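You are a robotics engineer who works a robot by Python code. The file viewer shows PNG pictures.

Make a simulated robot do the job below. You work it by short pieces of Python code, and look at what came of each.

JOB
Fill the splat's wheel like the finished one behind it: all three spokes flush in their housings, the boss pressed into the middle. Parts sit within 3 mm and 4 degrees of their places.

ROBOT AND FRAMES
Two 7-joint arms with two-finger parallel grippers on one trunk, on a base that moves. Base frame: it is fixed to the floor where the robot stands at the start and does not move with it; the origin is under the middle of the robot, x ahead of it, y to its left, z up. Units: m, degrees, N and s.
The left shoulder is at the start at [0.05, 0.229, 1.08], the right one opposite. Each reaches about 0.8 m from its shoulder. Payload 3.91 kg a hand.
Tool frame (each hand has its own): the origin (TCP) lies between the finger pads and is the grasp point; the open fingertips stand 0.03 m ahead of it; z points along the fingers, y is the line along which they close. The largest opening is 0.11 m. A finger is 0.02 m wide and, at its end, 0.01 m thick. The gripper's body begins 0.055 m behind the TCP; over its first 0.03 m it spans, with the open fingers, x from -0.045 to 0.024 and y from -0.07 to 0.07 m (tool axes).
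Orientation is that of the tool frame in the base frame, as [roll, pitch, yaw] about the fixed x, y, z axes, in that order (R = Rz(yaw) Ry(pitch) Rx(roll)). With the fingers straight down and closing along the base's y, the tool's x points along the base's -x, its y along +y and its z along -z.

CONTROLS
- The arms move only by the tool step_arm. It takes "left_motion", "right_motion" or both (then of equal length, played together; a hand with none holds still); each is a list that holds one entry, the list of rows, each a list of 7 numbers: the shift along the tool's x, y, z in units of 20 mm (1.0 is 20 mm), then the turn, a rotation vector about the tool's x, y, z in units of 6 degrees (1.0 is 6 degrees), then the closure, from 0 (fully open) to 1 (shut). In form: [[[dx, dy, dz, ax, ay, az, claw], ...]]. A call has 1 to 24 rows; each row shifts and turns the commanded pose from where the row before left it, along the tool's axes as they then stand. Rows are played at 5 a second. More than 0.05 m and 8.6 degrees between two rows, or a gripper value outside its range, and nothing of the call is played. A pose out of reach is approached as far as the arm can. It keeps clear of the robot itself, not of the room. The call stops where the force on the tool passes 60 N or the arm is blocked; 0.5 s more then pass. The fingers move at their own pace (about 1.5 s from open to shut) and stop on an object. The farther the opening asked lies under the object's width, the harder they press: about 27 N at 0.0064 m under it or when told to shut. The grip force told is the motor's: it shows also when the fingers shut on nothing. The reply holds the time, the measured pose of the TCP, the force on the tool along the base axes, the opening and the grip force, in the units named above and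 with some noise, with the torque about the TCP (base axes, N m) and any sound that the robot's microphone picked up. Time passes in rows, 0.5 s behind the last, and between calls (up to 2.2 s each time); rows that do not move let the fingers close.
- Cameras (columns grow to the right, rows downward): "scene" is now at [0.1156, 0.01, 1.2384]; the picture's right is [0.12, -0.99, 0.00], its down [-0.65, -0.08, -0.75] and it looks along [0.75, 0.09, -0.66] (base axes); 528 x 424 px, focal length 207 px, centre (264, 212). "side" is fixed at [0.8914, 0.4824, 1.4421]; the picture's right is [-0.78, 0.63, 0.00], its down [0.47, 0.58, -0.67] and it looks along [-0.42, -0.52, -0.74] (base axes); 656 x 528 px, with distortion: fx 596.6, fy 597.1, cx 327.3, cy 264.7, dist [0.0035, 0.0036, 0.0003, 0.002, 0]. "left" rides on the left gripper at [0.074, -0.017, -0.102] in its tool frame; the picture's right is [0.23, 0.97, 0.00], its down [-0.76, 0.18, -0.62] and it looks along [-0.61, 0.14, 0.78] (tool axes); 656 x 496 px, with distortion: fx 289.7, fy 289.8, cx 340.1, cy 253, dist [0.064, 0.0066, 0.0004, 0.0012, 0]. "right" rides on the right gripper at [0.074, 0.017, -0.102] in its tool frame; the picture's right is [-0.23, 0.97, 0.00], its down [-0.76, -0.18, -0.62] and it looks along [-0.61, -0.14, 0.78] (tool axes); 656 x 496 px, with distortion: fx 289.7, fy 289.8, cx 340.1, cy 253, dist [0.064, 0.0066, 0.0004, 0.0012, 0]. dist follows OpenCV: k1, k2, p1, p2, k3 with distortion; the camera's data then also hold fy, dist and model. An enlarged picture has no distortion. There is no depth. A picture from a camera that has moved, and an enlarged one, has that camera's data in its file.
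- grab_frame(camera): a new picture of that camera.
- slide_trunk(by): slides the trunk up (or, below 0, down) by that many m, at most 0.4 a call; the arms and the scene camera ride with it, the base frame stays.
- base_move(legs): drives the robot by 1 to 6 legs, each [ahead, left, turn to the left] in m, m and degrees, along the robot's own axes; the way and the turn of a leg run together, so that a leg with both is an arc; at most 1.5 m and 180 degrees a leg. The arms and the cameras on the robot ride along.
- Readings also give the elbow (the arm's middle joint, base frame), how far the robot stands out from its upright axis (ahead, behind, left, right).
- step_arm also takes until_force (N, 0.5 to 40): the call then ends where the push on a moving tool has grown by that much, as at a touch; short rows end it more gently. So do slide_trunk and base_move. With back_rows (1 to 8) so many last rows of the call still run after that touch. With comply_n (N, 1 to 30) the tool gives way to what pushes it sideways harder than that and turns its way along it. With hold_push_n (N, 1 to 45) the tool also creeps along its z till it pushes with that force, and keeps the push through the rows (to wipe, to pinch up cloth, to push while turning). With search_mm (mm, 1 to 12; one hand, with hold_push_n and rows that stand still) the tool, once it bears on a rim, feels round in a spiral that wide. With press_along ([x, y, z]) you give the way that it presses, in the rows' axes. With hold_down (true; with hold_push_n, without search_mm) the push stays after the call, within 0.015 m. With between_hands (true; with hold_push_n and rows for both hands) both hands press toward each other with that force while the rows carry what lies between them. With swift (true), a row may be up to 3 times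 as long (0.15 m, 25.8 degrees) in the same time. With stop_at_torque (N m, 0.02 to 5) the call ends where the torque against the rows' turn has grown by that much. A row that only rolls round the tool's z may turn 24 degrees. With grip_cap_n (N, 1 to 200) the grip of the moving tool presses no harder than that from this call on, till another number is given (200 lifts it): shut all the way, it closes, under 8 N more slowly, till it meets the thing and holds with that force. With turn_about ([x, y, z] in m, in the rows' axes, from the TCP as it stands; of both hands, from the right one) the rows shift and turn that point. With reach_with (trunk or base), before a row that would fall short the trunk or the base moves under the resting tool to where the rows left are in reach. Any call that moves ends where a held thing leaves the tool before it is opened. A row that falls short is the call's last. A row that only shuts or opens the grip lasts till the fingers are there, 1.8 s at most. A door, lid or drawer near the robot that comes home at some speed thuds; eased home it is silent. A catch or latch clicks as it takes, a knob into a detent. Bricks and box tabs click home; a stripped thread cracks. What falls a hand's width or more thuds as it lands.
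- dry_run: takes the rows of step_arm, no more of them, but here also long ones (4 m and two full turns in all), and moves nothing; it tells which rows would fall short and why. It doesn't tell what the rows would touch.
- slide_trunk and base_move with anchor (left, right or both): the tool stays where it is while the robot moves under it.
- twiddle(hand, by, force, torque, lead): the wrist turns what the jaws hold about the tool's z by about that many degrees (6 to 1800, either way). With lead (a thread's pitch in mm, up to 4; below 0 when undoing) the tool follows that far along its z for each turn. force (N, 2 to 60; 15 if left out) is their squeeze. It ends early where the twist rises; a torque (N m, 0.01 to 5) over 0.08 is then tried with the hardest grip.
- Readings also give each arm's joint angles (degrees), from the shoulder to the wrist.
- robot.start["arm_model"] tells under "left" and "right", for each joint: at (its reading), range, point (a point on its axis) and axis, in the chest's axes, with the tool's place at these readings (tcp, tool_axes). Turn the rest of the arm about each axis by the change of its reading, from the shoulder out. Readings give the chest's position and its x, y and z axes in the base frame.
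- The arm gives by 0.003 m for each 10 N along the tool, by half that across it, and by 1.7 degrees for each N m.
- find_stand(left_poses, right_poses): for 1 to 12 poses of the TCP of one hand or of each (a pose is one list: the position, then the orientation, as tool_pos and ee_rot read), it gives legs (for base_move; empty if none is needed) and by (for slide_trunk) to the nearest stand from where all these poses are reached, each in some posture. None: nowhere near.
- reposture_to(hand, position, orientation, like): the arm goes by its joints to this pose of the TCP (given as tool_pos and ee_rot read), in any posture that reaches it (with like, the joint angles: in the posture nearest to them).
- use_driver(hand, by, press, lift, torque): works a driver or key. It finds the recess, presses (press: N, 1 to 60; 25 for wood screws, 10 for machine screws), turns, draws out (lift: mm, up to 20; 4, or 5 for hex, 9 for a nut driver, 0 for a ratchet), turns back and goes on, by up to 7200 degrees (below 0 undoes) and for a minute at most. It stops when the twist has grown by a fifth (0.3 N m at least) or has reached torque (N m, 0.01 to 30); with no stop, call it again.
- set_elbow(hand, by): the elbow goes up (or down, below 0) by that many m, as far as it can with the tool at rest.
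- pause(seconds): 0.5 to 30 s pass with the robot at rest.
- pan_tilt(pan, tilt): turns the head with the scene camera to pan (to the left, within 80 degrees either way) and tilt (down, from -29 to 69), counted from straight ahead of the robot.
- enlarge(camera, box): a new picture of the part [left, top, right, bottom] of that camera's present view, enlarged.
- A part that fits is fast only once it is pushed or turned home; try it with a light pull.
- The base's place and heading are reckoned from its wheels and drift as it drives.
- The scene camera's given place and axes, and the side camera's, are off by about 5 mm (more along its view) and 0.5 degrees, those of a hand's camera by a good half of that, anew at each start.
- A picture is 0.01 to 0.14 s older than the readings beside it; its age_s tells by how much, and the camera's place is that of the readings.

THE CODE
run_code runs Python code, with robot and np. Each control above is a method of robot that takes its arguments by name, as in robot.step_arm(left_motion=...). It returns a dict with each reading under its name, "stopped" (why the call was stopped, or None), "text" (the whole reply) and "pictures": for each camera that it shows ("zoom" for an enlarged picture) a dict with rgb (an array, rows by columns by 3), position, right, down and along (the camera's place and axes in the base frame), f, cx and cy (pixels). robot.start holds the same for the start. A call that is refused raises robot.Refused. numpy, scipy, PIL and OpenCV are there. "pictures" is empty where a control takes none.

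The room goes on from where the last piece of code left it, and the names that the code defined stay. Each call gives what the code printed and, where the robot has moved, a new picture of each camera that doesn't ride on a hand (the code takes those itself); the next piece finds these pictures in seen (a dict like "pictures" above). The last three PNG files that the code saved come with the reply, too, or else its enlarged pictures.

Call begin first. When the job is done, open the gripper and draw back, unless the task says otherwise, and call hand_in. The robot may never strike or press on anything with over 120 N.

Request:
begin()

```text
The code runs in /workdir/runs/start0.
clock: 0.0
left_tool_pos: [0.3754, 0.1817, 0.974]
left_ee_rot: [179.9, 0.1, -179.9]
left_ft_force: [-0.2, -0.2, -0.7]
left_ft_torque: [-0.02, 0.01, -0.03]
left_width: 0.1099
left_finger_force: 0.0
left_joint angles: [95.4, 49.9, -79.7, 120.1, -79.6, 100.6, -108.4]
left_elbow: [0.2611, 0.4543, 1.104]
right_tool_pos: [0.3418, -0.0888, 0.9899]
right_ee_rot: [180.0, 0.1, -180.0]
right_ft_force: [0.1, -0.4, 1.1]
right_ft_torque: [0.0, -0.01, -0.02]
right_width: 0.1098
right_finger_force: 0.0
right_joint angles: [104.1, 34.0, -84.9, 120.4, -73.3, 95.2, -92.4]
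right_elbow: [0.3121, -0.3866, 1.1482]
trunk travel left (down, up): [-0.3, 0.203]
robot x, y, heading: [0.0003, 0.0003, -0.1]
stands out: [0.42, 0.295, 0.516, 0.445]
chest position: [-0.0002, -0.0004, 1.0805]
chest axes: [[1.0, 0.0, 0.0], [0.0, 1.0, 0.0], [0.0, 0.0, 1.0]]
head pan, tilt: [6.6, 41.2]
at 0 s; pictures: scene, side
```

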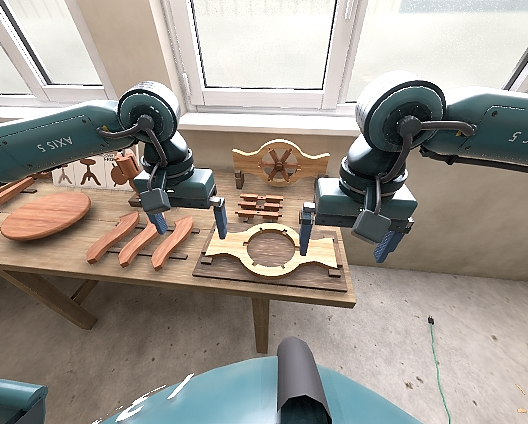

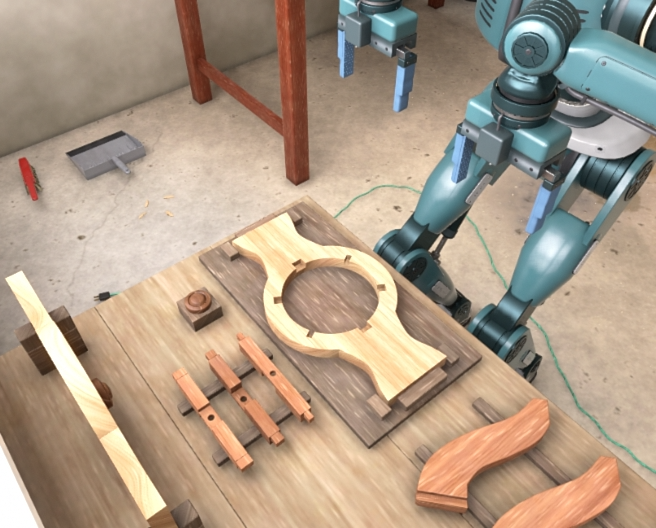

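```python
print(robot.start.keys())
print({k:(v if k!='rgb' else v.shape) for k,v in robot.start['pictures']['side'].items()})
print({k:(v if k!='rgb' else v.shape) for k,v in robot.start['pictures']['scene'].items()})
r=robot.enlarge(camera='side',box=[150,320,330,490])
r=robot.enlarge(camera='side',box=[240,220,420,380])
r=robot.enlarge(camera='scene',box=[225,130,335,230])
```

```text
dict_keys(['stopped', 'text', 'clock', 'left_tool_pos', 'left_ee_rot', 'left_ft_force', 'left_ft_torque', 'left_width', 'left_finger_force', 'left_joint angles', 'left_elbow', 'right_tool_pos', 'right_ee_rot', 'right_ft_force', 'right_ft_torque', 'right_width', 'right_finger_force', 'right_joint angles', 'right_elbow', 'trunk travel left (down, up)', 'robot x, y, heading', 'stands out', 'chest position', 'chest axes', 'head pan, tilt', 'pictures', 'arm_model'])
{'position': array([0.8914, 0.4824, 1.4421]), 'right': array([-0.7767,  0.6299,  0.    ]), 'down': array([ 0.4665,  0.5752, -0.6719]), 'along': array([-0.4232, -0.5218, -0.7407]), 'f': 596.6, 'cx': 327.3, 'cy': 264.7, 'fy': 597.1, 'dist': array([0.0035, 0.0036, 0.0003, 0.002 , 0.    ]), 'model': 'radial', 'age_s': 0.114, 'rgb': (528, 656, 3)}
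{'position': array([0.1156, 0.01  , 1.2384]), 'right': array([ 0.115 , -0.9934,  0.    ]), 'down': array([-0.6546, -0.0758, -0.7522]), 'along': array([ 0.7472,  0.0865, -0.6589]), 'f': 206.8, 'cx': 264.0, 'cy': 212.0, 'age_s': 0.128, 'rgb': (424, 528, 3)}
at 0 s; pictures: 002_zoom.png, 003_zoom.png, 004_zoom.png
```

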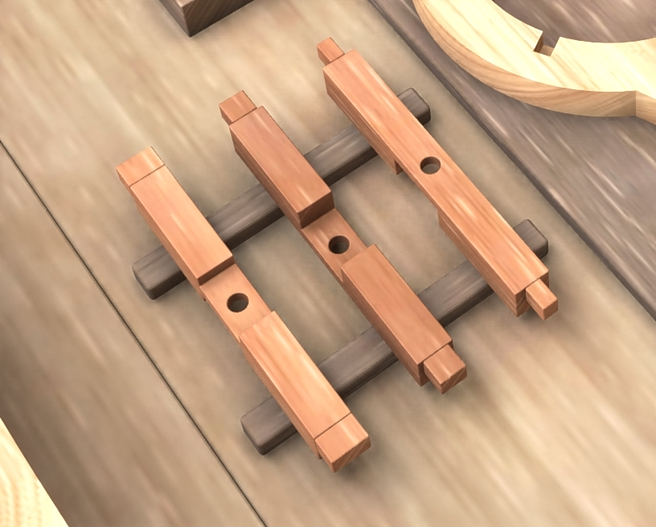

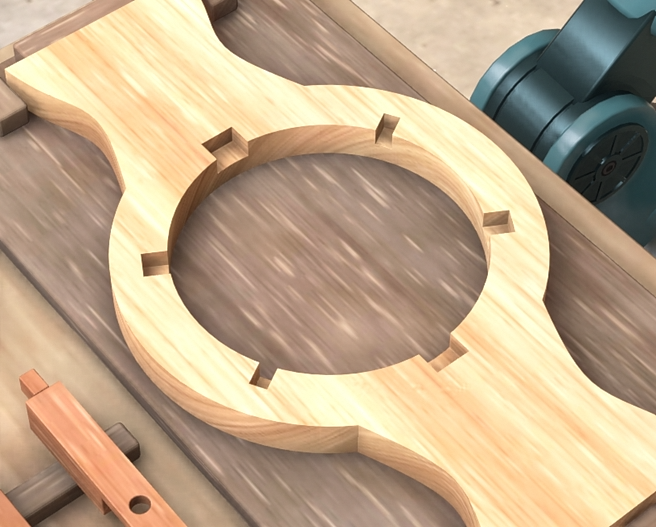

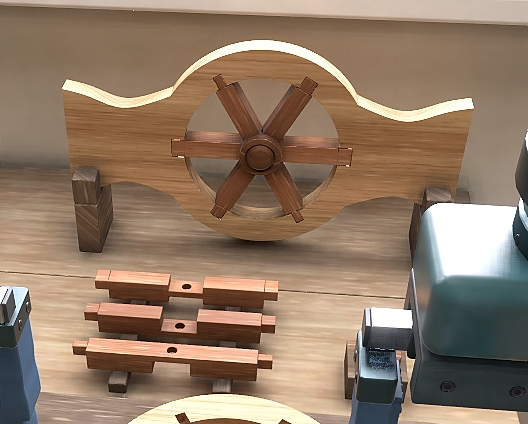

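```python
from PIL import Image
import cv2
def save(p,name):
    Image.fromarray(p['rgb'] if isinstance(p,dict) else p).save(name)
r=robot.enlarge(camera='side',box=[165,275,235,345]); save(r['pictures']['zoom'],'a.png')
L=robot.grab_frame(camera='left')['pictures']['left']; save(L,'b.png')
R=robot.grab_frame(camera='right')['pictures']['right']; save(R,'c.png')
print({k:(v if k!='rgb' else v.shape) for k,v in L.items()})
print(robot.start['arm_model'])
```

```text
{'position': array([0.3027, 0.1639, 1.0766]), 'right': array([-0.2284,  0.9736, -0.0011]), 'down': array([0.7609, 0.1792, 0.6235]), 'along': array([ 0.6073,  0.1416, -0.7818]), 'f': 289.7, 'cx': 340.1, 'cy': 253.0, 'fy': 289.8, 'dist': array([0.064 , 0.0066, 0.0004, 0.0012, 0.    ]), 'model': 'radial', 'age_s': 0.114, 'rgb': (496, 656, 3)}
{'left': {'at': [95.42, 49.92, -79.72, 120.11, -79.59, 100.64, -108.43], 'range': [[-66.0, 170.0], [-23.0, 147.0], [-147.0, 147.0], [2.0, 144.0], [-164.0, 164.0], [-115.0, 115.0], [-172.0, 172.0]], 'point': [[0.05, 0.1646, 0.0], [0.05, 0.229, 0.0], [0.1096, 0.3002, 0.0057], [0.2634, 0.4535, 0.0238], [0.3118, 0.3709, 0.0451], [0.3755, 0.1808, 0.0828], [0.3755, 0.1808, 0.0278]], 'axis': [[0.0, -1.0, 0.0], [-0.0944, 0.0, 0.9955], [-0.641, -0.7651, -0.0608], [0.2289, -0.115, -0.9666], [-0.3122, 0.9319, -0.1848], [0.9482, 0.3177, -0.0001], [0.0, 0.0002, 1.0]], 'slides': [False, False, False, False, False, False, False], 'tcp': [0.3755, 0.1808, -0.1072], 'tool_axes': [[-1.0, -0.0017, 0.0], [-0.0017, 1.0, -0.0002], [0.0, -0.0002, -1.0]]}, 'right': {'at': [104.08, 34.01, -84.87, 120.35, -73.29, 95.15, -92.37], 'range': [[-66.0, 170.0], [-23.0, 147.0], [-147.0, 147.0], [2.0, 144.0], [-164.0, 164.0], [-115.0, 115.0], [-172.0, 172.0]], 'point': [[0.05, -0.1646, 0.0], [0.05, -0.229, 0.0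], [0.1248, -0.281, 0.0188], [0.3096, -0.3859, 0.067], [0.3327, -0.2917, 0.0813], [0.3411, -0.0887, 0.0997], [0.3411, -0.0887, 0.0447]], 'axis': [[0.0, -1.0, 0.0], [0.2433, 0.0, -0.9699], [0.804, -0.5594, 0.2017], [-0.2909, -0.0741, 0.9539], [0.0413, 0.9951, 0.0899], [-0.9991, 0.0414, 0.0], [0.0, 0.0001, -1.0]], 'slides': [False, False, False, False, False, False, False], 'tcp': [0.3411, -0.0887, -0.0903], 'tool_axes': [[-1.0, 0.0, 0.0], [0.0, 1.0, 0.0001], [0.0, 0.0001, -1.0]]}}
at 0 s; pictures: a.png, b.png, c.png
```

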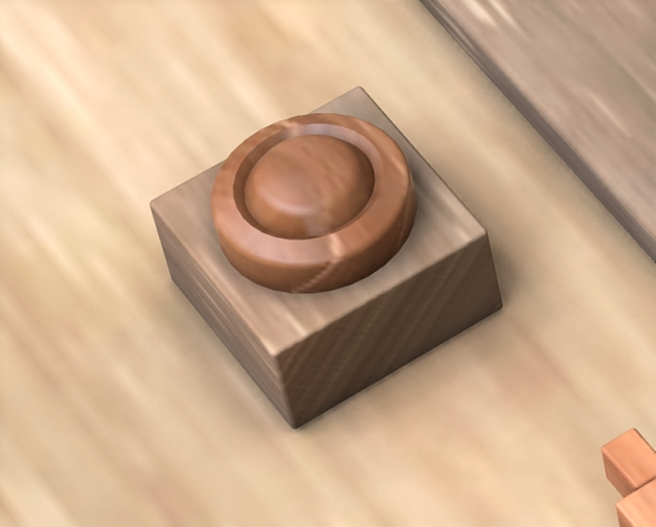

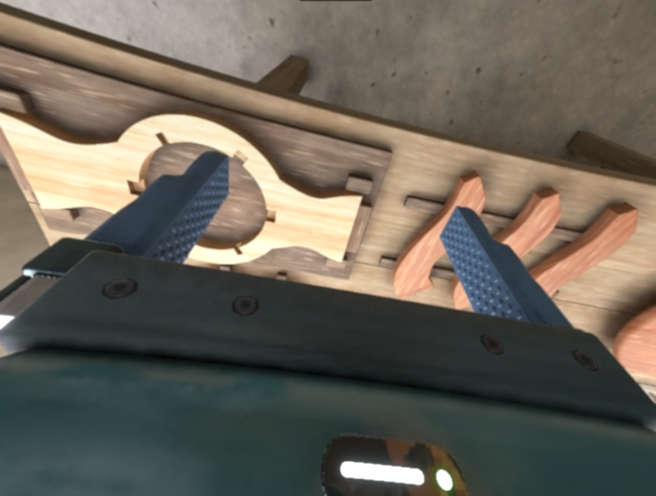

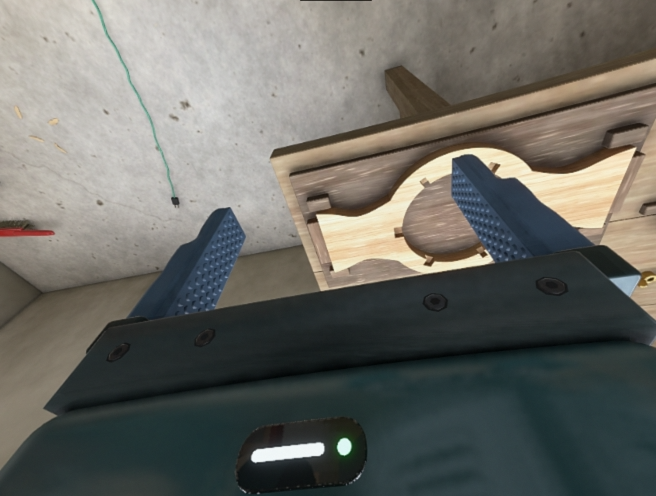

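```python
from scipy.spatial.transform import Rotation as Rot
from scipy.optimize import least_squares
np.set_printoptions(precision=4,suppress=True,linewidth=160)
def Kmat(p): return np.array([[p['f'],0,p['cx']],[0,p.get('fy',p['f']),p['cy']],[0,0,1.]])
def Rcam(p): return np.array([p['right'],p['down'],p['along']],float)
def dist(p):
    d=p.get('dist',None)
    return np.zeros(5) if d is None else np.array(d,float)
def ray(p,u,v):
    xy=cv2.undistortPoints(np.array([[[u,v]]],float),Kmat(p),dist(p))[0,0]
    d=Rcam(p).T@np.array([xy[0],xy[1],1.]); return np.array(p['position'],float),d/np.linalg.norm(d)
def proj(p,X):
    X=np.atleast_2d(np.array(X,float)); Xc=(X-np.array(p['position']))@Rcam(p).T
    return cv2.projectPoints(Xc,np.zeros(3),np.zeros(3),Kmat(p),dist(p))[0][:,0]
def onz(p,u,v,z):
    o,d=ray(p,u,v); return o+d*(z-o[2])/d[2]
def tri(obs):
    A=np.zeros((3,3));b=np.zeros(3);rs=[ray(*o) for o in obs]
    for o,d in rs:
        M=np.eye(3)-np.outer(d,d);A+=M;b+=M@o
    X=np.linalg.solve(A,b)
    return X,[round(float(np.linalg.norm(np.cross(X-o,d)))*1000,1) for o,d in rs]
def zoom(cam,box): return robot.enlarge(camera=cam,box=box)['pictures']['zoom']
Zs_sp=zoom('side',[150,320,330,490]); Zs_ring=zoom('side',[240,220,420,380])
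Zc_ring=zoom('scene',[225,212,325,292]); Zc_sp=zoom('scene',[215,172,303,242])
print({k:(v if k!='rgb' else v.shape) for k,v in Zc_ring.items()})
save(Zc_ring,'a.png');save(Zc_sp,'b.png')
```

```text
{'position': array([0.1156, 0.01  , 1.2384]), 'right': array([ 0.115 , -0.9934,  0.    ]), 'down': array([-0.6546, -0.0758, -0.7522]), 'along': array([ 0.7472,  0.0865, -0.6589]), 'f': 1092.1, 'cx': 205.9, 'cy': 0.8, 'age_s': 0.128, 'rgb': (424, 528, 3)}
at 0 s; pictures: a.png, b.png
```

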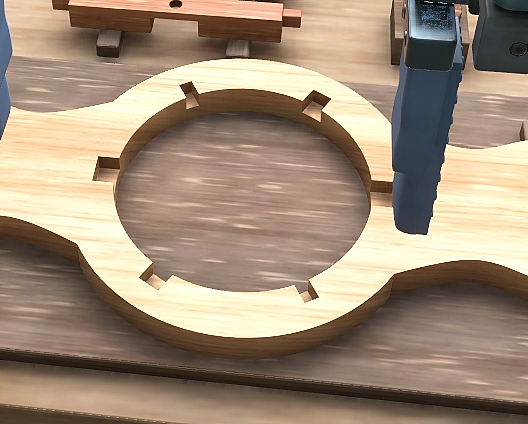

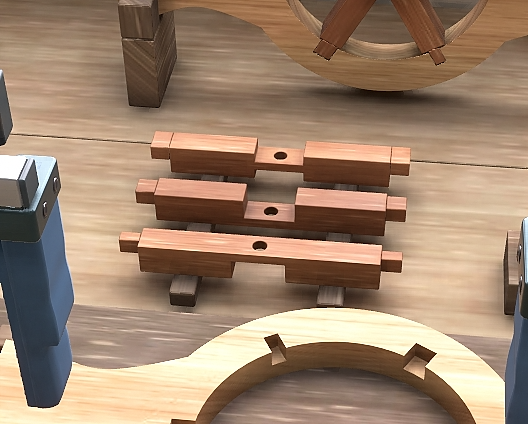

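```python
for n,a,b in [('far',(237,302),(280,155)),('mid',(339,244),(270,211)),('near',(430,165),(260,245))]:
    print(n,tri([(Zs_sp,*a),(Zc_sp,*b)]))
for n,a,b in [('h+y far',(437,372),(99,156)),('h+y near',(467,351),(93,180)),('narrow far',(250,382),(179,86)),('narrow far2',(267,389),(192,81)),('mid far',(141,254),(331,97)),('mid far2',(143,276),(313,89))]:
    print(n,tri([(Zs_ring,*a),(Zc_ring,*b)]))
```

```text
far (array([0.7736, 0.0959, 0.7345]), [0.3, 0.3])
mid (array([0.7235, 0.0961, 0.7271]), [0.2, 0.2])
near (array([0.6742, 0.0959, 0.7409]), [0.5, 0.5])
h+y far (array([0.5339, 0.1228, 0.74  ]), [0.3, 0.3])
h+y near (array([0.5159, 0.1227, 0.7397]), [0.0, 0.0])
narrow far (array([0.5995, 0.0799, 0.7405]), [3.7, 3.7])
narrow far2 (array([0.5986, 0.079 , 0.7406]), [4.6, 4.6])
mid far (array([ 0.5964, -0.0125,  0.7415]), [1.0, 1.0])
mid far2 (array([ 0.6029, -0.0013,  0.741 ]), [0.6, 0.6])
at 0 s; pictures: none, as the robot has not moved
```

```python
S0=robot.start['pictures']['side']; C0=robot.start['pictures']['scene']
print('boss',onz(S0,199,298,0.75))
print('table corner',onz(S0,308,195,0.71),onz(C0,357,303,0.71),onz(C0,0,264,0.71))
print('leg',onz(C0,262,352,0.0))
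for uv in [(470,318),(540,370),(385,245),(480,320)]:
    print(uv,onz(S0,*uv,0.05),onz(S0,*uv,0.2),onz(S0,*uv,0.35))
poses=[[0.774,0.056,0.76,180,0,-90],[0.774,0.136,0.86,180,0,-90],[0.774,0.136,0.76,180,0,-90],[0.525,0.0,0.76,180,0,-90],[0.525,0.08,0.76,180,0,-90],[0.56,0.02,0.76,180,0,-30],[0.49,0.02,0.76,180,0,-150],[0.49,0.06,0.76,180,0,-30],[0.66,-0.05,0.78,180,0,-90],[0.525,0.04,0.88,180,0,-90]]
r=robot.find_stand(left_poses=poses); print(r['text'])
```

```text
boss [ 0.6869 -0.0737  0.75  ]
table corner [ 0.3912 -0.1912  0.71  ] [ 0.3883 -0.2001  0.71  ] [0.3871 0.8422 0.71  ]
leg [0.4368 0.0575 0.    ]
(470, 318) [-0.0946 -0.0743  0.05  ] [ 0.0116 -0.0143  0.2   ] [0.1179 0.0457 0.35  ]
(540, 370) [-0.1089  0.1636  0.05  ] [-0.0012  0.1979  0.2   ] [0.1066 0.2323 0.35  ]
(385, 245) [-0.1038 -0.4473  0.05  ] [ 0.0035 -0.3472  0.2   ] [ 0.1107 -0.247   0.35  ]
(480, 320) [-0.1117 -0.0512  0.05  ] [-0.0036  0.0063  0.2   ] [0.1045 0.0638 0.35  ]
legs: [[0.075, 0.0, 0.0], [0.0, 0.0, -60.0]]
by: 0.0
at 0 s; pictures: scene, side
```

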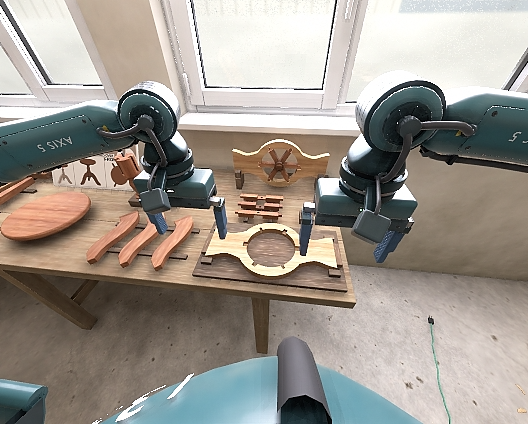

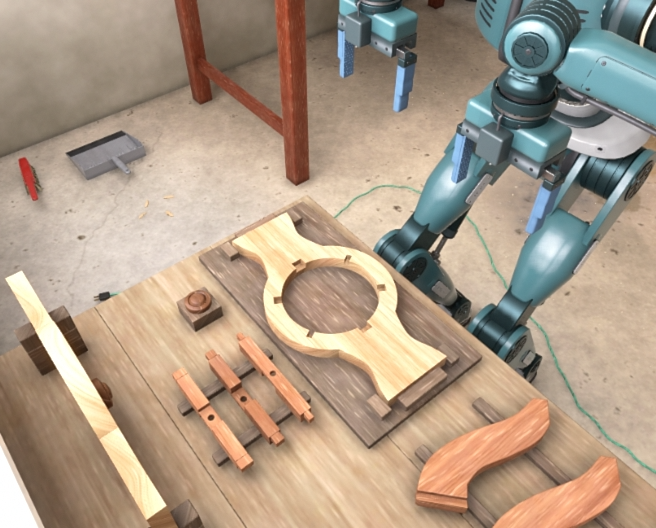

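```python
AM=robot.start['arm_model']
def fk(hand,q):
    m=AM[hand]; Rr=np.eye(3); t=np.zeros(3); pts=[]
    for i in range(7):
        a=np.array(m['axis'][i],float); a/=np.linalg.norm(a); p=np.array(m['point'][i])
        pts.append(Rr@p+t)
        Ri=Rot.from_rotvec(a*np.radians(q[i]-m['at'][i])).as_matrix()
        t=Rr@(p-Ri@p)+t; Rr=Rr@Ri
    return Rr@np.array(m['tcp'])+t, Rr@np.array(m['tool_axes']).T, pts
def RPY(o): return Rot.from_euler('xyz',o,degrees=True).as_matrix()
def ik(hand,pos,o,chest,q0=None):
    m=AM[hand]; q0=np.array(m['at'] if q0 is None else q0); lo,hi=np.array(m['range']).T
    Rt=RPY(o)
    def f(q):
        p,R_,_=fk(hand,q)
        return np.r_[(p+chest-pos)*1000,Rot.from_matrix(R_@Rt.T).as_rotvec()*300,(q-q0)*0.005]
    s=least_squares(f,np.clip(q0,lo+2,hi-2),bounds=(lo+1,hi-1))
    return s.x,np.linalg.norm(s.fun[:6])
for ch in [(0.12,0,1.08),(0.17,0,1.08),(0.15,0,1.03),(0.17,-0.08,1.05),(0.15,-0.1,1.03)]:
    print(ch)
    for P in poses:
        q,e=ik('left',np.array(P[:3]),P[3:],np.array(ch)); print('  ',P[:3],P[5],np.round(q),round(e,1))
```

```text
(0.12, 0, 1.08)
   [0.774, 0.056, 0.76] -90 [ 78. -12. -89.   8. -95.  76. -70.] 25.8
   [0.774, 0.136, 0.86] -90 [ 87.  -5. -90.   8. -91.  87. -77.] 0.5
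   [0.774, 0.136, 0.76] -90 [ 78.  -5. -87.   8. -96.  77. -77.] 11.5
   [0.525, 0.0, 0.76] -90 [  68.   15.  -88.   95. -111.   88.  -10.] 0.0
   [0.525, 0.08, 0.76] -90 [  67.   29.  -87.  104. -111.   87.  -15.] 0.0
   [0.56, 0.02, 0.76] -30 [  64.   16.  -80.   90. -115.   92.   41.] 0.0
   [0.49, 0.02, 0.76] -150 [  71.   20.  -93.  105. -110.   85.  -64.] 0.0
   [0.49, 0.06, 0.76] -30 [  56.   26.  -76.  110. -120.   97.   48.] 0.0
   [0.66, -0.05, 0.78] -90 [ 78.  -6. -92.  47. -98.  82. -36.] 0.0
   [0.525, 0.04, 0.88] -90 [ 85.  23. -87. 105. -94.  93.  -8.] 0.0
(0.17, 0, 1.08)
   [0.774, 0.056, 0.76] -90 [ 77.  -0. -92.  34. -96.  79. -55.] 0.0
   [0.774, 0.136, 0.86] -90 [ 86.  17. -89.  54. -93.  88. -53.] 0.0
   [0.774, 0.136, 0.76] -90 [ 77.  13. -91.  46. -97.  79. -56.] 0.0
   [0.525, 0.0, 0.76] -90 [  64.   17.  -87.  105. -115.   92.   -3.] 0.0
   [0.525, 0.08, 0.76] -90 [  63.   32.  -86.  115. -115.   90.   -8.] 0.0
   [0.56, 0.02, 0.76] -30 [  58.   18.  -77.  101. -119.   97.   47.] 0.0
   [0.49, 0.02, 0.76] -150 [  68.   21.  -94.  114. -113.   88.  -56.] 0.0
   [0.49, 0.06, 0.76] -30 [  49.   27.  -74.  119. -125.  103.   53.] 0.0
   [0.66, -0.05, 0.78] -90 [  76.    1.  -91.   66. -102.   84.  -24.] 0.0
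   [0.525, 0.04, 0.88] -90 [ 85.  25. -86. 116. -94.  93.   1.] 0.0
(0.15, 0, 1.03)
   [0.774, 0.056, 0.76] -90 [ 82.  -5. -91.  24. -93.  83. -61.] 0.0
   [0.774, 0.136, 0.86] -90 [ 91.  12. -88.  43. -90.  92. -59.] 0.0
   [0.774, 0.136, 0.76] -90 [ 82.  11. -90.  40. -94.  83. -60.] 0.0
   [0.525, 0.0, 0.76] -90 [  73.   17.  -87.  104. -106.   92.   -3.] 0.0
   [0.525, 0.08, 0.76] -90 [  72.   32.  -86.  114. -106.   91.   -8.] 0.0
   [0.56, 0.02, 0.76] -30 [  69.   19.  -80.  100. -109.   96.   48.] 0.0
   [0.49, 0.02, 0.76] -150 [  76.   21.  -91.  114. -105.   90.  -57.] 0.0
   [0.49, 0.06, 0.76] -30 [  62.   27.  -77.  119. -112.  101.   57.] 0.0
   [0.66, -0.05, 0.78] -90 [ 83.  -0. -90.  63. -97.  87. -27.] 0.0
   [0.525, 0.04, 0.88] -90 [ 94.  24. -87. 111. -85.  93.  -3.] 0.0
(0.17, -0.08, 1.05)
   [0.774, 0.056, 0.76] -90 [ 80.  15. -90.  50. -96.  82. -55.] 0.0
   [0.774, 0.136, 0.86] -90 [ 89.  27. -88.  57. -92.  91. -59.] 0.0
   [0.774, 0.136, 0.76] -90 [ 80.  25. -90.  53. -95.  81. -61.] 0.0
   [0.525, 0.0, 0.76] -90 [  68.   32.  -86.  117. -110.   92.   -6.] 0.0
   [0.525, 0.08, 0.76] -90 [  69.   48.  -86.  123. -109.   87.  -15.] 0.0
   [0.56, 0.02, 0.76] -30 [  64.   34.  -79.  111. -111.   94.   45.] 0.0
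   [0.49, 0.02, 0.76] -150 [  71.   37.  -92.  125. -110.   88.  -61.] 0.0
   [0.49, 0.06, 0.76] -30 [  58.   45.  -78.  128. -114.   95.   50.] 0.0
   [0.66, -0.05, 0.78] -90 [  79.   16.  -88.   81. -101.   87.  -25.] 0.0
   [0.525, 0.04, 0.88] -90 [ 90.  40. -86. 123. -88.  93.  -7.] 0.0
(0.15, -0.1, 1.03)
   [0.774, 0.056, 0.76] -90 [ 82.  13. -90.  42. -94.  83. -61.] 0.0
   [0.774, 0.136, 0.86] -90 [ 91.  24. -88.  48. -91.  93. -67.] 0.0
   [0.774, 0.136, 0.76] -90 [ 82.  23. -89.  45. -93.  83. -68.] 0.0
   [0.525, 0.0, 0.76] -90 [  72.   35.  -86.  116. -105.   91.  -10.] 0.0
   [0.525, 0.08, 0.76] -90 [  73.   50.  -87.  120. -104.   87.  -20.] 0.0
   [0.56, 0.02, 0.76] -30 [  70.   37.  -81.  110. -106.   93.   41.] 0.0
   [0.49, 0.02, 0.76] -150 [  75.   41.  -91.  124. -105.   88.  -66.] 0.0
   [0.49, 0.06, 0.76] -30 [  66.   48.  -80.  127. -108.   93.   47.] 0.0
   [0.66, -0.05, 0.78] -90 [ 81.  17. -88.  79. -98.  88. -29.] 0.0
   [0.525, 0.04, 0.88] -90 [ 93.  43. -86. 120. -85.  94. -13.] 0.0
at 0 s; pictures: none, as the robot has not moved
```

```python
r=robot.base_move(legs=[[0.17,-0.06,0]]); print(r['text'])
```

```text
clock: 6.0
left_tool_pos: [0.5185, 0.1309, 0.9711]
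left_ee_rot: [179.9, 0.1, 180.0]
left_ft_force: [-0.7, -0.6, 0.2]
left_ft_torque: [0.02, -0.02, -0.02]
left_width: 0.1099
left_finger_force: 0.1
left_joint angles: [95.4, 49.9, -79.7, 120.1, -79.6, 100.6, -108.4]
left_elbow: [0.405, 0.4022, 1.103]
right_tool_pos: [0.4828, -0.1389, 0.9901]
right_ee_rot: [180.0, 0.1, 179.9]
right_ft_force: [-1.1, 0.9, 0.2]
right_ft_torque: [-0.02, -0.01, 0.01]
right_width: 0.1098
right_finger_force: 0.0
right_joint angles: [104.1, 34.0, -84.9, 120.4, -73.3, 95.1, -92.4]
right_elbow: [0.4539, -0.4346, 1.1475]
trunk travel left (down, up): [-0.3, 0.203]
robot x, y, heading: [0.1434, -0.0484, -0.1]
stands out: [0.42, 0.295, 0.516, 0.445]
chest position: [0.1429, -0.0506, 1.0793]
chest axes: [[1.0, -0.0009, 0.0], [0.0009, 1.0, 0.0], [0.0, 0.0, 1.0]]
head pan, tilt: [6.6, 41.2]
stops so far: 1
stopped in leg 1: the robot was blocked (the scanner: something stands in the base's way); the commanded pose is now the measured one
at 6 s; pictures: scene, side
```

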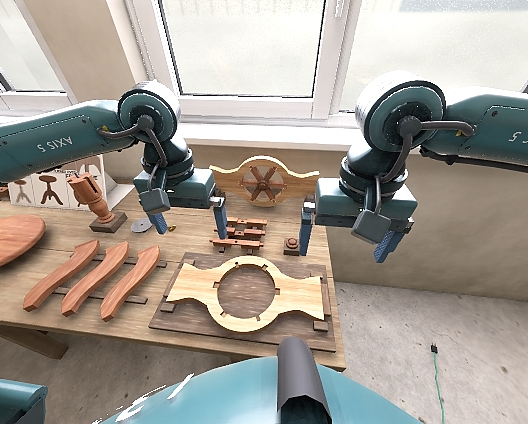

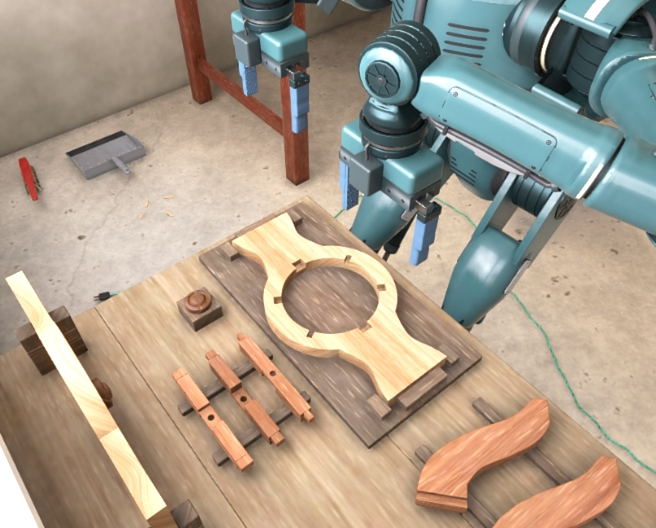

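```python
last=r
for ch in [(0.143,-0.05,1.08),(0.143,-0.05,1.03)]:
    print(ch)
    for P in poses:
        q,e=ik('left',np.array(P[:3]),P[3:],np.array(ch)); print('  ',P[:3],P[5],np.round(q),round(e,1))
print(robot.find_stand(left_poses=poses)['text'])
```

```text
(0.143, -0.05, 1.08)
   [0.774, 0.056, 0.76] -90 [ 78.  -2. -92.  20. -93.  78. -68.] 0.0
   [0.774, 0.136, 0.86] -90 [ 87.  17. -89.  42. -92.  88. -64.] 0.0
   [0.774, 0.136, 0.76] -90 [ 78.  12. -91.  32. -94.  78. -69.] 0.0
   [0.525, 0.0, 0.76] -90 [  66.   25.  -87.  106. -113.   89.  -10.] 0.0
   [0.525, 0.08, 0.76] -90 [  66.   40.  -86.  113. -112.   86.  -16.] 0.0
   [0.56, 0.02, 0.76] -30 [  61.   26.  -79.  101. -116.   93.   41.] 0.0
   [0.49, 0.02, 0.76] -150 [  69.   30.  -93.  115. -112.   86.  -64.] 0.0
   [0.49, 0.06, 0.76] -30 [  54.   37.  -76.  119. -119.   96.   47.] 0.0
   [0.66, -0.05, 0.78] -90 [  77.    7.  -90.   67. -101.   83.  -30.] 0.0
   [0.525, 0.04, 0.88] -90 [ 85.  34. -86. 115. -94.  93.  -8.] 0.0
(0.143, -0.05, 1.03)
   [0.774, 0.056, 0.76] -90 [ 82.   3. -91.  30. -93.  83. -63.] 0.0
   [0.774, 0.136, 0.86] -90 [ 91.  17. -88.  43. -91.  92. -64.] 0.0
   [0.774, 0.136, 0.76] -90 [ 82.  15. -90.  39. -93.  83. -66.] 0.0
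   [0.525, 0.0, 0.76] -90 [  73.   26.  -86.  109. -106.   92.   -7.] 0.0
   [0.525, 0.08, 0.76] -90 [  73.   41.  -86.  116. -105.   89.  -15.] 0.0
   [0.56, 0.02, 0.76] -30 [  70.   27.  -80.  104. -108.   94.   44.] 0.0
   [0.49, 0.02, 0.76] -150 [  76.   31.  -91.  119. -105.   89.  -62.] 0.0
   [0.49, 0.06, 0.76] -30 [  64.   38.  -79.  122. -110.   97.   51.] 0.0
   [0.66, -0.05, 0.78] -90 [ 82.   8. -89.  70. -97.  87. -28.] 0.0
   [0.525, 0.04, 0.88] -90 [ 94.  33. -86. 115. -85.  94.  -8.] 0.0
legs: [[0.3, -0.375, 0.0]]
by: 0.0
at 6 s; pictures: scene, side
```

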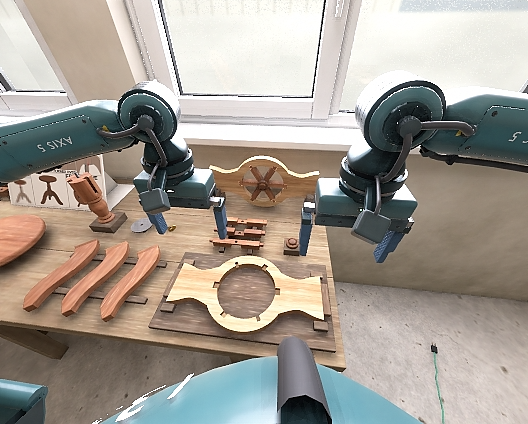

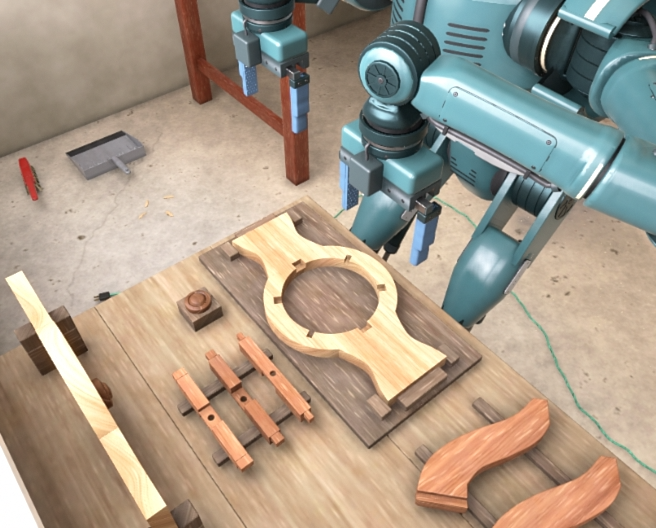

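```python
claw={'left':0.0,'right':0.0}
def pose(h,r=None):
    r=r or last
    return np.array(r[h+'_tool_pos'],float),RPY(r[h+'_ee_rot'])
def mkrows(p0,R0,p1,R1,c,step=0.03,astep=7.0,n=None):
    d=np.array(p1)-p0; rv=Rot.from_matrix(R0.T@R1).as_rotvec()
    if n is None: n=max(1,int(np.ceil(np.linalg.norm(d)/step)),int(np.ceil(np.degrees(np.linalg.norm(rv))/astep)))
    rows=[];Rk=R0
    for k in range(n):
        rows.append([float(x) for x in np.r_[Rk.T@d/n/0.02,np.degrees(rv)/n/6,c]])
        Rk=Rk@Rot.from_rotvec(rv/n).as_matrix()
    return rows
def RD(yaw): return RPY([180,0,yaw])
p0,R0=pose('left')
for P in poses:
    rows=mkrows(p0,R0,P[:3],RPY(P[3:]),0,n=20)
    print(P,robot.dry_run(left_motion=[rows])['text'])
```

```text
[0.774, 0.056, 0.76, 180, 0, -90] every row is in reach
[0.774, 0.136, 0.86, 180, 0, -90] every row is in reach
[0.774, 0.136, 0.76, 180, 0, -90] every row is in reach
[0.525, 0.0, 0.76, 180, 0, -90] every row is in reach
[0.525, 0.08, 0.76, 180, 0, -90] every row is in reach
[0.56, 0.02, 0.76, 180, 0, -30] every row is in reach
[0.49, 0.02, 0.76, 180, 0, -150] every row is in reach
[0.49, 0.06, 0.76, 180, 0, -30] every row is in reach
[0.66, -0.05, 0.78, 180, 0, -90] every row is in reach
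[0.525, 0.04, 0.88, 180, 0, -90] every row is in reach
at 6 s; pictures: scene, side
```

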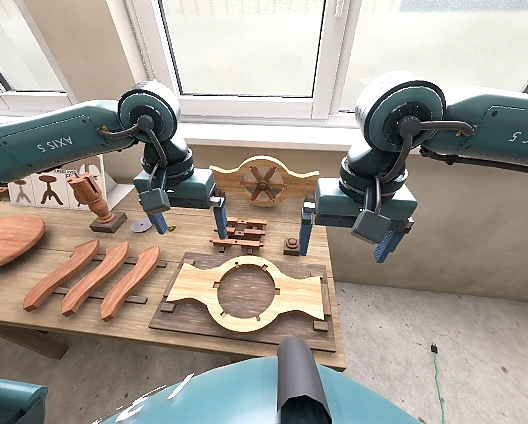

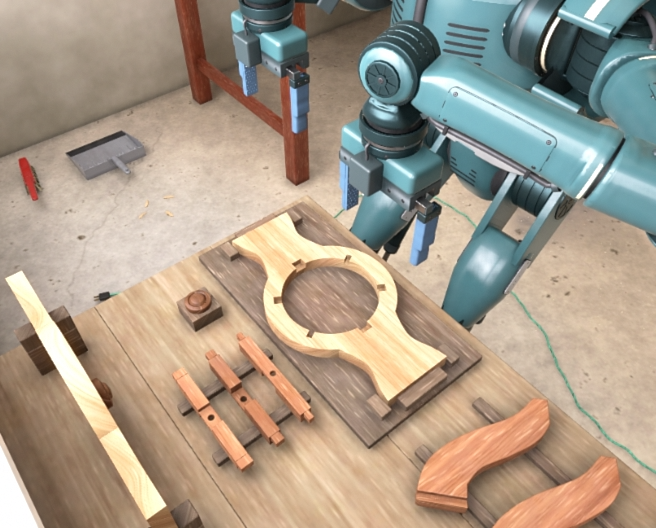

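```python
def brief(r,h='left'):
    print('t',r['clock'],h,np.array(r[h+'_tool_pos']),r[h+'_ee_rot'],'F',r[h+'_ft_force'],'T',r[h+'_ft_torque'],'w',r[h+'_width'],'g',r[h+'_finger_force'],'stop:',r['stopped'])
    ex=[l for l in r['text'].split('\n') if not any(l.startswith(k) for k in ['clock','left_','right_','trunk','robot x','stands','chest','head','at '])]
    if ex: print('   ',ex)
def play(h,rows,**kw):
    global last
    for i in range(0,len(rows),24):
        r=robot.step_arm(**{h+'_motion':[rows[i:i+24]]},**kw); last=r
        if r['stopped']: break
    return r
def still(h,n): return [[0,0,0,0,0,0,claw[h]] for _ in range(n)]
def goto(h,p,R_,step=0.025,astep=6.0,hold=1,quiet=False,**kw):
    p0,R0=pose(h)
    if np.isscalar(R_): R_=RD(R_)
    r=play(h,mkrows(p0,R0,p,R_,claw[h],step,astep)+still(h,hold),**kw)
    if not quiet: brief(r,h)
    return r
def grab(cam):
    return robot.grab_frame(camera=cam)['pictures'][cam]
goto('right',[0.45,-0.33,0.99],180)
goto('left',[0.525,0.04,0.85],-90)
P=grab('left'); save(P,'a.png')
```

```text
t 8.1 right [ 0.4515 -0.3298  0.9903] [179.9, 0.1, -180.0] F [-0.5, -0.1, -0.6] T [0.02, 0.02, 0.02] w 0.1098 g 0.1 stop: None
    ["right joints allow a turn about the tool's z of: [290.0, -50.0]", 'stops so far: 1']
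t 11.8 left [0.5263 0.0397 0.8518] [179.9, -0.3, -90.1] F [-0.7, 0.1, -0.5] T [-0.04, 0.0, 0.0] w 0.1099 g 0.0 stop: None
    ["left joints allow a turn about the tool's z of: [160.0, -180.0]", 'stops so far: 1']
at 12 s; pictures: scene, side, a.png
```

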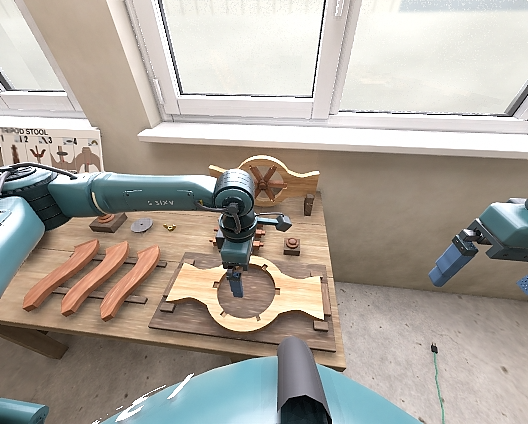

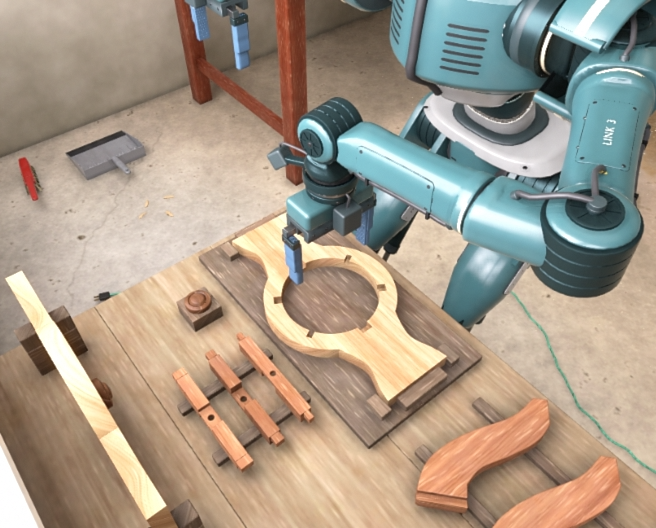

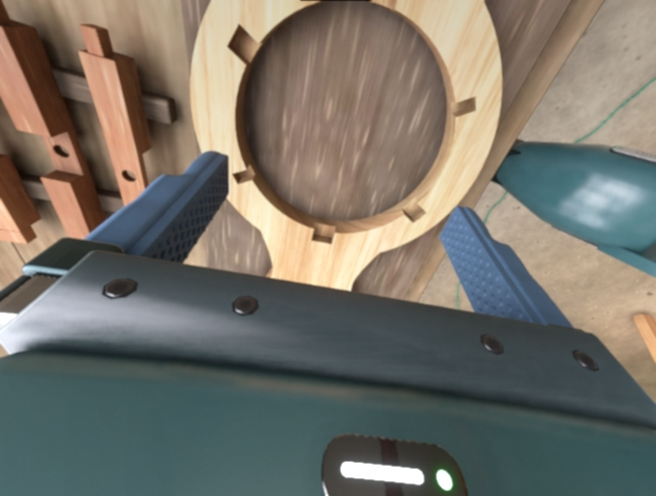

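```python
import time
def hires(h='left',box=(110,0,550,330),nx=2,ny=2):
    global last
    xs=np.linspace(box[0],box[2],nx+1); ys=np.linspace(box[1],box[3],ny+1); tiles=[]
    for j in range(ny):
        for i in range(nx):
            b=[int(max(0,xs[i]-6)),int(max(0,ys[j]-6)),int(min(656,xs[i+1]+6)),int(min(496,ys[j+1]+6))]
            rr=robot.enlarge(camera=h,box=b); tiles.append(rr['pictures']['zoom'])
    return tiles,rr
t=time.time()
goto('left',[0.525,0.015,0.86],-90)
tiles,rr=hires()
print(time.time()-t, rr.keys(), rr['text'])
for T in tiles: print({k:(v if k!='rgb' else v.shape) for k,v in T.items()})
for i in range(4):
    rr=robot.grab_frame(camera='left'); print(rr.get('left_tool_pos'),rr.get('left_ee_rot'),rr['pictures']['left']['position'])
save(tiles[0],'a.png');save(tiles[1],'b.png');save(rr['pictures']['left'],'c.png')
```

```text
t 12.5 left [0.5239 0.0148 0.8592] [179.8, 0.2, -90.1] F [0.6, 0.0, -0.6] T [0.01, 0.01, -0.01] w 0.1099 g 0.1 stop: None
    ["left joints allow a turn about the tool's z of: [160.0, -180.0]", 'stops so far: 1']
4.168380260467529 dict_keys(['stopped', 'text', '2.85 times; it has an f, cx and cy of its own', 'pictures']) 2.85 times; it has an f, cx and cy of its own
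{'position': array([ 0.5436, -0.0593,  0.9618]), 'right': array([-0.9739, -0.2268,  0.0012]), 'down': array([-0.1761,  0.7596,  0.6261]), 'along': array([-0.1428,  0.6096, -0.7798]), 'f': 855.5, 'cx': 668.0, 'cy': 712.8, 'age_s': 0.13, 'rgb': (502, 656, 3)}
{'position': array([ 0.5436, -0.0593,  0.9618]), 'right': array([-0.9739, -0.2268,  0.0012]), 'down': array([-0.1761,  0.7596,  0.6261]), 'along': array([-0.1428,  0.6096, -0.7798]), 'f': 851.7, 'cx': 47.0, 'cy': 709.6, 'age_s': 0.13, 'rgb': (502, 656, 3)}
{'position': array([ 0.5436, -0.0593,  0.9618]), 'right': array([-0.9739, -0.2268,  0.0012]), 'down': array([-0.1761,  0.7596,  0.6261]), 'along': array([-0.1428,  0.6096, -0.7798]), 'f': 826.4, 'cx': 657.8, 'cy': 266.3, 'age_s': 0.13, 'rgb': (502, 656, 3)}
{'position': array([ 0.5436, -0.0593,  0.9618]), 'right': array([-0.9739, -0.2268,  0.0012]), 'down': array([-0.1761,  0.7596,  0.6261]), 'along': array([-0.1428,  0.6096, -0.7798]), 'f': 826.4, 'cx': 54.0, 'cy': 266.3, 'age_s': 0.13, 'rgb': (502, 656, 3)}
None None [ 0.5436 -0.0593  0.9618]
None None [ 0.5436 -0.0593  0.9618]
None None [ 0.5436 -0.0593  0.9618]
None None [ 0.5436 -0.0593  0.9618]
at 13 s; pictures: scene, side, a.png, b.png, c.png
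```

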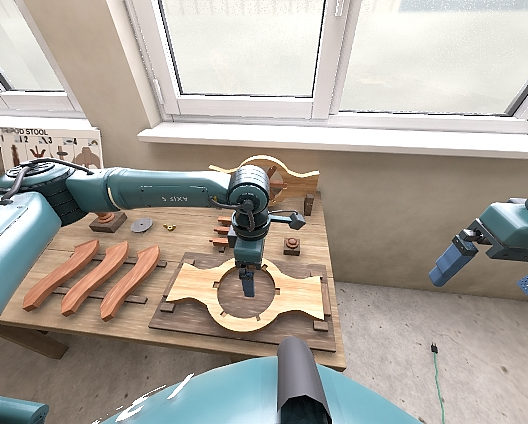

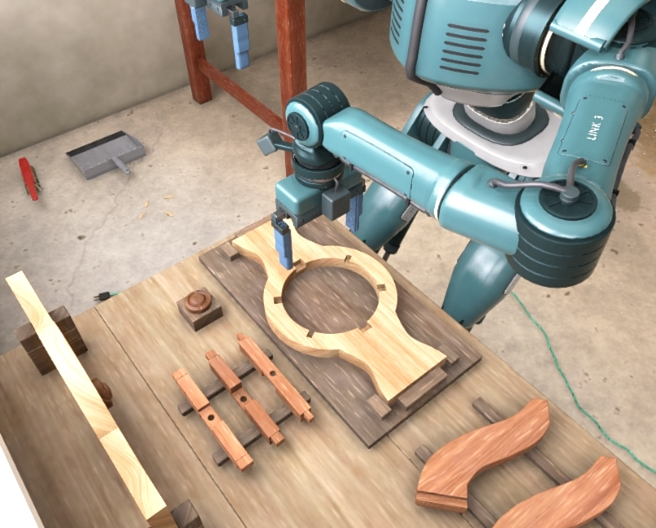

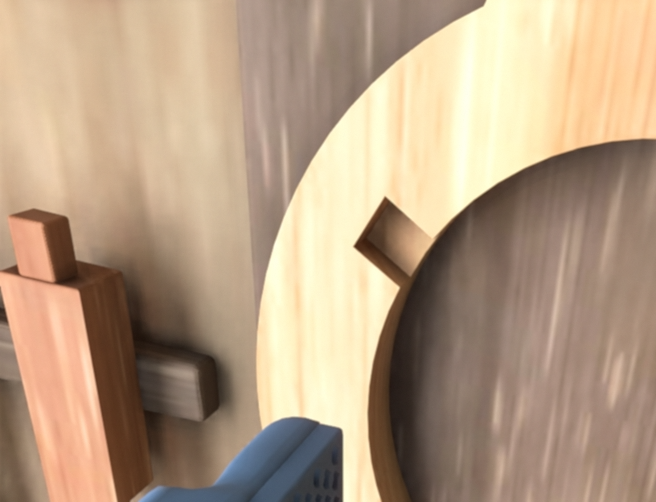

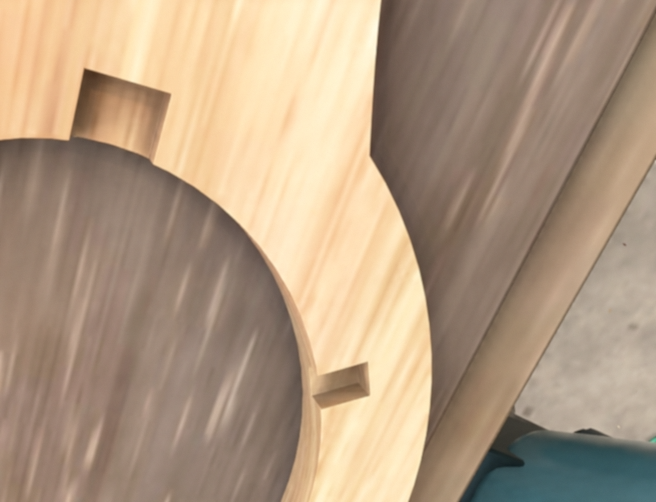

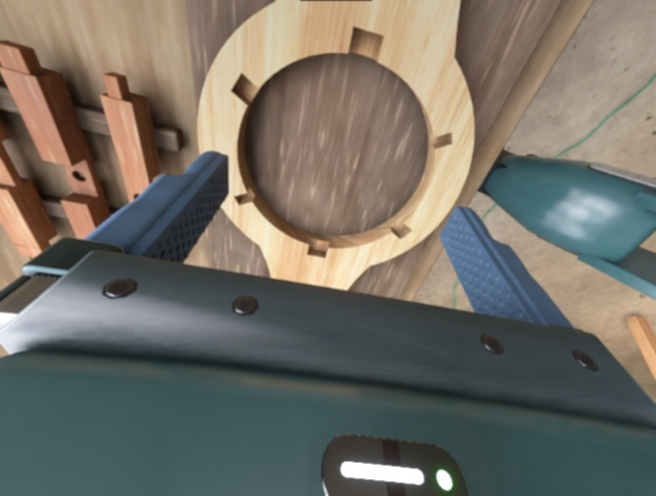

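```python
A=[];B=[];Cc=[]
for i in range(10):
    r=robot.pause(seconds=0.5); last=r
    p=grab('left')
    A.append(np.r_[r['left_tool_pos'],r['left_ee_rot']]); B.append(np.r_[p['position'],p['along'],p['right']]); Cc.append(np.r_[r['chest position'],r['left_ft_force']])
print(np.array(A));print(np.array(B));print(np.array(Cc))
print(r['left_joint angles'])
```

```text
[[  0.5235   0.015    0.8592 179.8      0.2    -90.1   ]
 [  0.5235   0.0151   0.8591 179.8      0.2    -90.1   ]
 [  0.5235   0.0151   0.8591 179.8      0.2    -90.1   ]
 [  0.5235   0.0151   0.8591 179.8      0.2    -90.1   ]
 [  0.5235   0.015    0.8591 179.8      0.2    -90.1   ]
 [  0.5235   0.015    0.8591 179.8      0.2    -90.1   ]
 [  0.5235   0.015    0.8591 179.8      0.2    -90.1   ]
 [  0.5235   0.015    0.8591 179.8      0.2    -90.1   ]
 [  0.5235   0.015    0.8591 179.8      0.2    -90.1   ]
 [  0.5235   0.015    0.8591 179.8      0.2    -90.1   ]]
[[ 0.5432 -0.0591  0.9618 -0.1425  0.609  -0.7804 -0.974  -0.2263  0.0013]
 [ 0.5432 -0.059   0.9617 -0.1428  0.609  -0.7803 -0.974  -0.2264  0.0016]
 [ 0.5432 -0.059   0.9617 -0.1428  0.609  -0.7803 -0.974  -0.2265  0.0016]
 [ 0.5432 -0.059   0.9617 -0.1428  0.609  -0.7803 -0.974  -0.2264  0.0015]
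 [ 0.5432 -0.059   0.9617 -0.1427  0.609  -0.7803 -0.974  -0.2264  0.0015]
 [ 0.5432 -0.059   0.9617 -0.1427  0.609  -0.7803 -0.974  -0.2263  0.0015]
 [ 0.5432 -0.059   0.9617 -0.1427  0.609  -0.7803 -0.974  -0.2264  0.0015]
 [ 0.5432 -0.059   0.9617 -0.1427  0.609  -0.7803 -0.974  -0.2264  0.0015]
 [ 0.5432 -0.059   0.9617 -0.1427  0.609  -0.7803 -0.974  -0.2264  0.0015]
 [ 0.5432 -0.059   0.9617 -0.1428  0.609  -0.7803 -0.974  -0.2264  0.0015]]
[[ 0.1438 -0.0495  1.079  -0.4     0.5     0.9   ]
 [ 0.1438 -0.0495  1.079  -0.3     0.7    -0.2   ]
 [ 0.1438 -0.0495  1.079   0.6     0.     -0.2   ]
 [ 0.1438 -0.0495  1.079  -0.6     0.8    -0.4   ]
 [ 0.1438 -0.0495  1.079   0.3    -0.6     0.3   ]
 [ 0.1438 -0.0495  1.079   0.2     0.3    -0.2   ]
 [ 0.1438 -0.0495  1.079  -0.1     0.2     0.2   ]
 [ 0.1438 -0.0495  1.079  -0.5    -0.2     0.2   ]
 [ 0.1438 -0.0495  1.079   0.5     0.3     0.4   ]
 [ 0.1438 -0.0495  1.079   0.4     0.5    -0.4   ]]
[84.8, 28.8, -89.9, 112.8, -95.1, 89.7, -6.0]
at 18 s; pictures: scene, side
```

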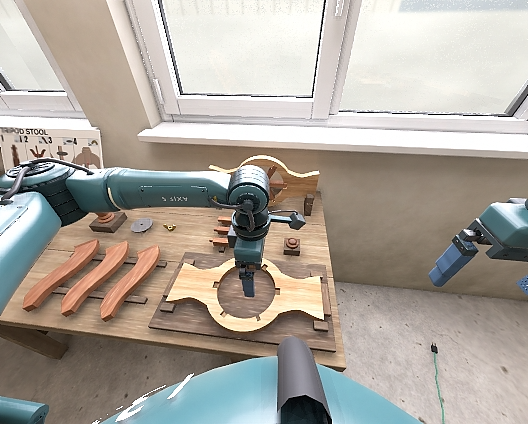

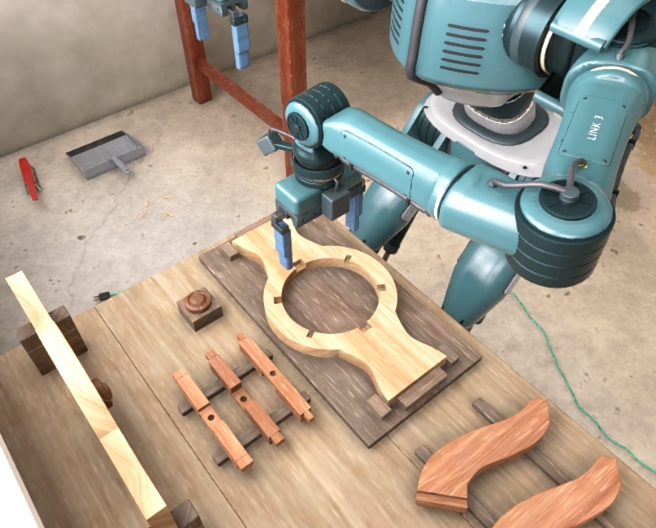

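```python
views=[]
def view(h='left',box=(110,0,550,330),nx=2,ny=2,wait=0.6):
    global last
    if wait: last=robot.pause(seconds=wait)
    tiles,_=hires(h,box,nx,ny); full=grab(h)
    V=dict(tiles=tiles,full=full,r={k:v for k,v in last.items() if k!='pictures'},h=h)
    p,R_=pose(h); V['p']=p; V['R']=R_
    V['off']=R_.T@(np.array(full['position'])-p); V['Rrel']=R_.T@Rcam(full).T
    return V
RC=np.array([0.525,0.04])
views.append(view())
for yaw,z,back in [(-30,0.86,0.025),(20,0.86,0.025),(-60,0.90,0.02),(-120,0.83,0.02),(-150,0.86,0.025),(-200,0.86,0.025),(-90,0.92,0.0)]:
    R_=RD(yaw); p=np.r_[RC,z]+R_[:,0]*back
    rr=goto('left',p,yaw,quiet=True)
    if rr['stopped']: print(rr['text']); break
    V=view(); views.append(V)
for V in views: print(V['p'],V['r']['left_ee_rot'],V['off'],np.degrees(Rot.from_matrix(V['Rrel']@views[0]['Rrel'].T).as_rotvec()),V['r']['chest position'])
```

```text
[0.5235 0.015  0.8591] [179.8, 0.2, -90.1] [ 0.0736 -0.0195 -0.1029] [-0. -0. -0.] [0.1438, -0.0495, 1.079]
[0.5474 0.0271 0.8601] [180.0, -0.1, -30.1] [ 0.0739 -0.0181 -0.1032] [-0.0624  0.0255  0.0411] [0.1428, -0.0494, 1.0849]
[0.5476 0.0476 0.8594] [179.7, -0.3, 20.2] [ 0.0757 -0.0183 -0.1041] [ 0.0151 -0.2059  0.0698] [0.1428, -0.0494, 1.0849]
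[0.535  0.0228 0.9012] [179.7, 0.2, -60.1] [ 0.0736 -0.0191 -0.1043] [-0.0243 -0.0502  0.0991] [0.1433, -0.049, 1.0887]
[0.5162 0.0236 0.83  ] [179.9, 0.2, -120.0] [ 0.074  -0.0183 -0.1035] [-0.0995 -0.1391  0.0413] [0.1423, -0.0498, 1.08]
[0.503  0.0269 0.8607] [-179.6, 0.2, -149.9] [ 0.0729 -0.0177 -0.1034] [-0.1052  0.0595  0.1235] [0.1423, -0.0498, 1.08]
[0.5003 0.0493 0.8591] [-179.8, -0.2, 160.4] [ 0.0723 -0.0165 -0.104 ] [-0.0456 -0.042   0.1412] [0.1427, -0.0487, 1.0781]
[0.5261 0.04   0.9208] [-179.8, 0.3, -90.5] [ 0.0746 -0.019  -0.1025] [-0.1547 -0.0281 -0.0848] [0.1434, -0.0501, 1.0872]
at 41 s; pictures: scene, side, 115_zoom.png, 116_zoom.png, 117_zoom.png
```

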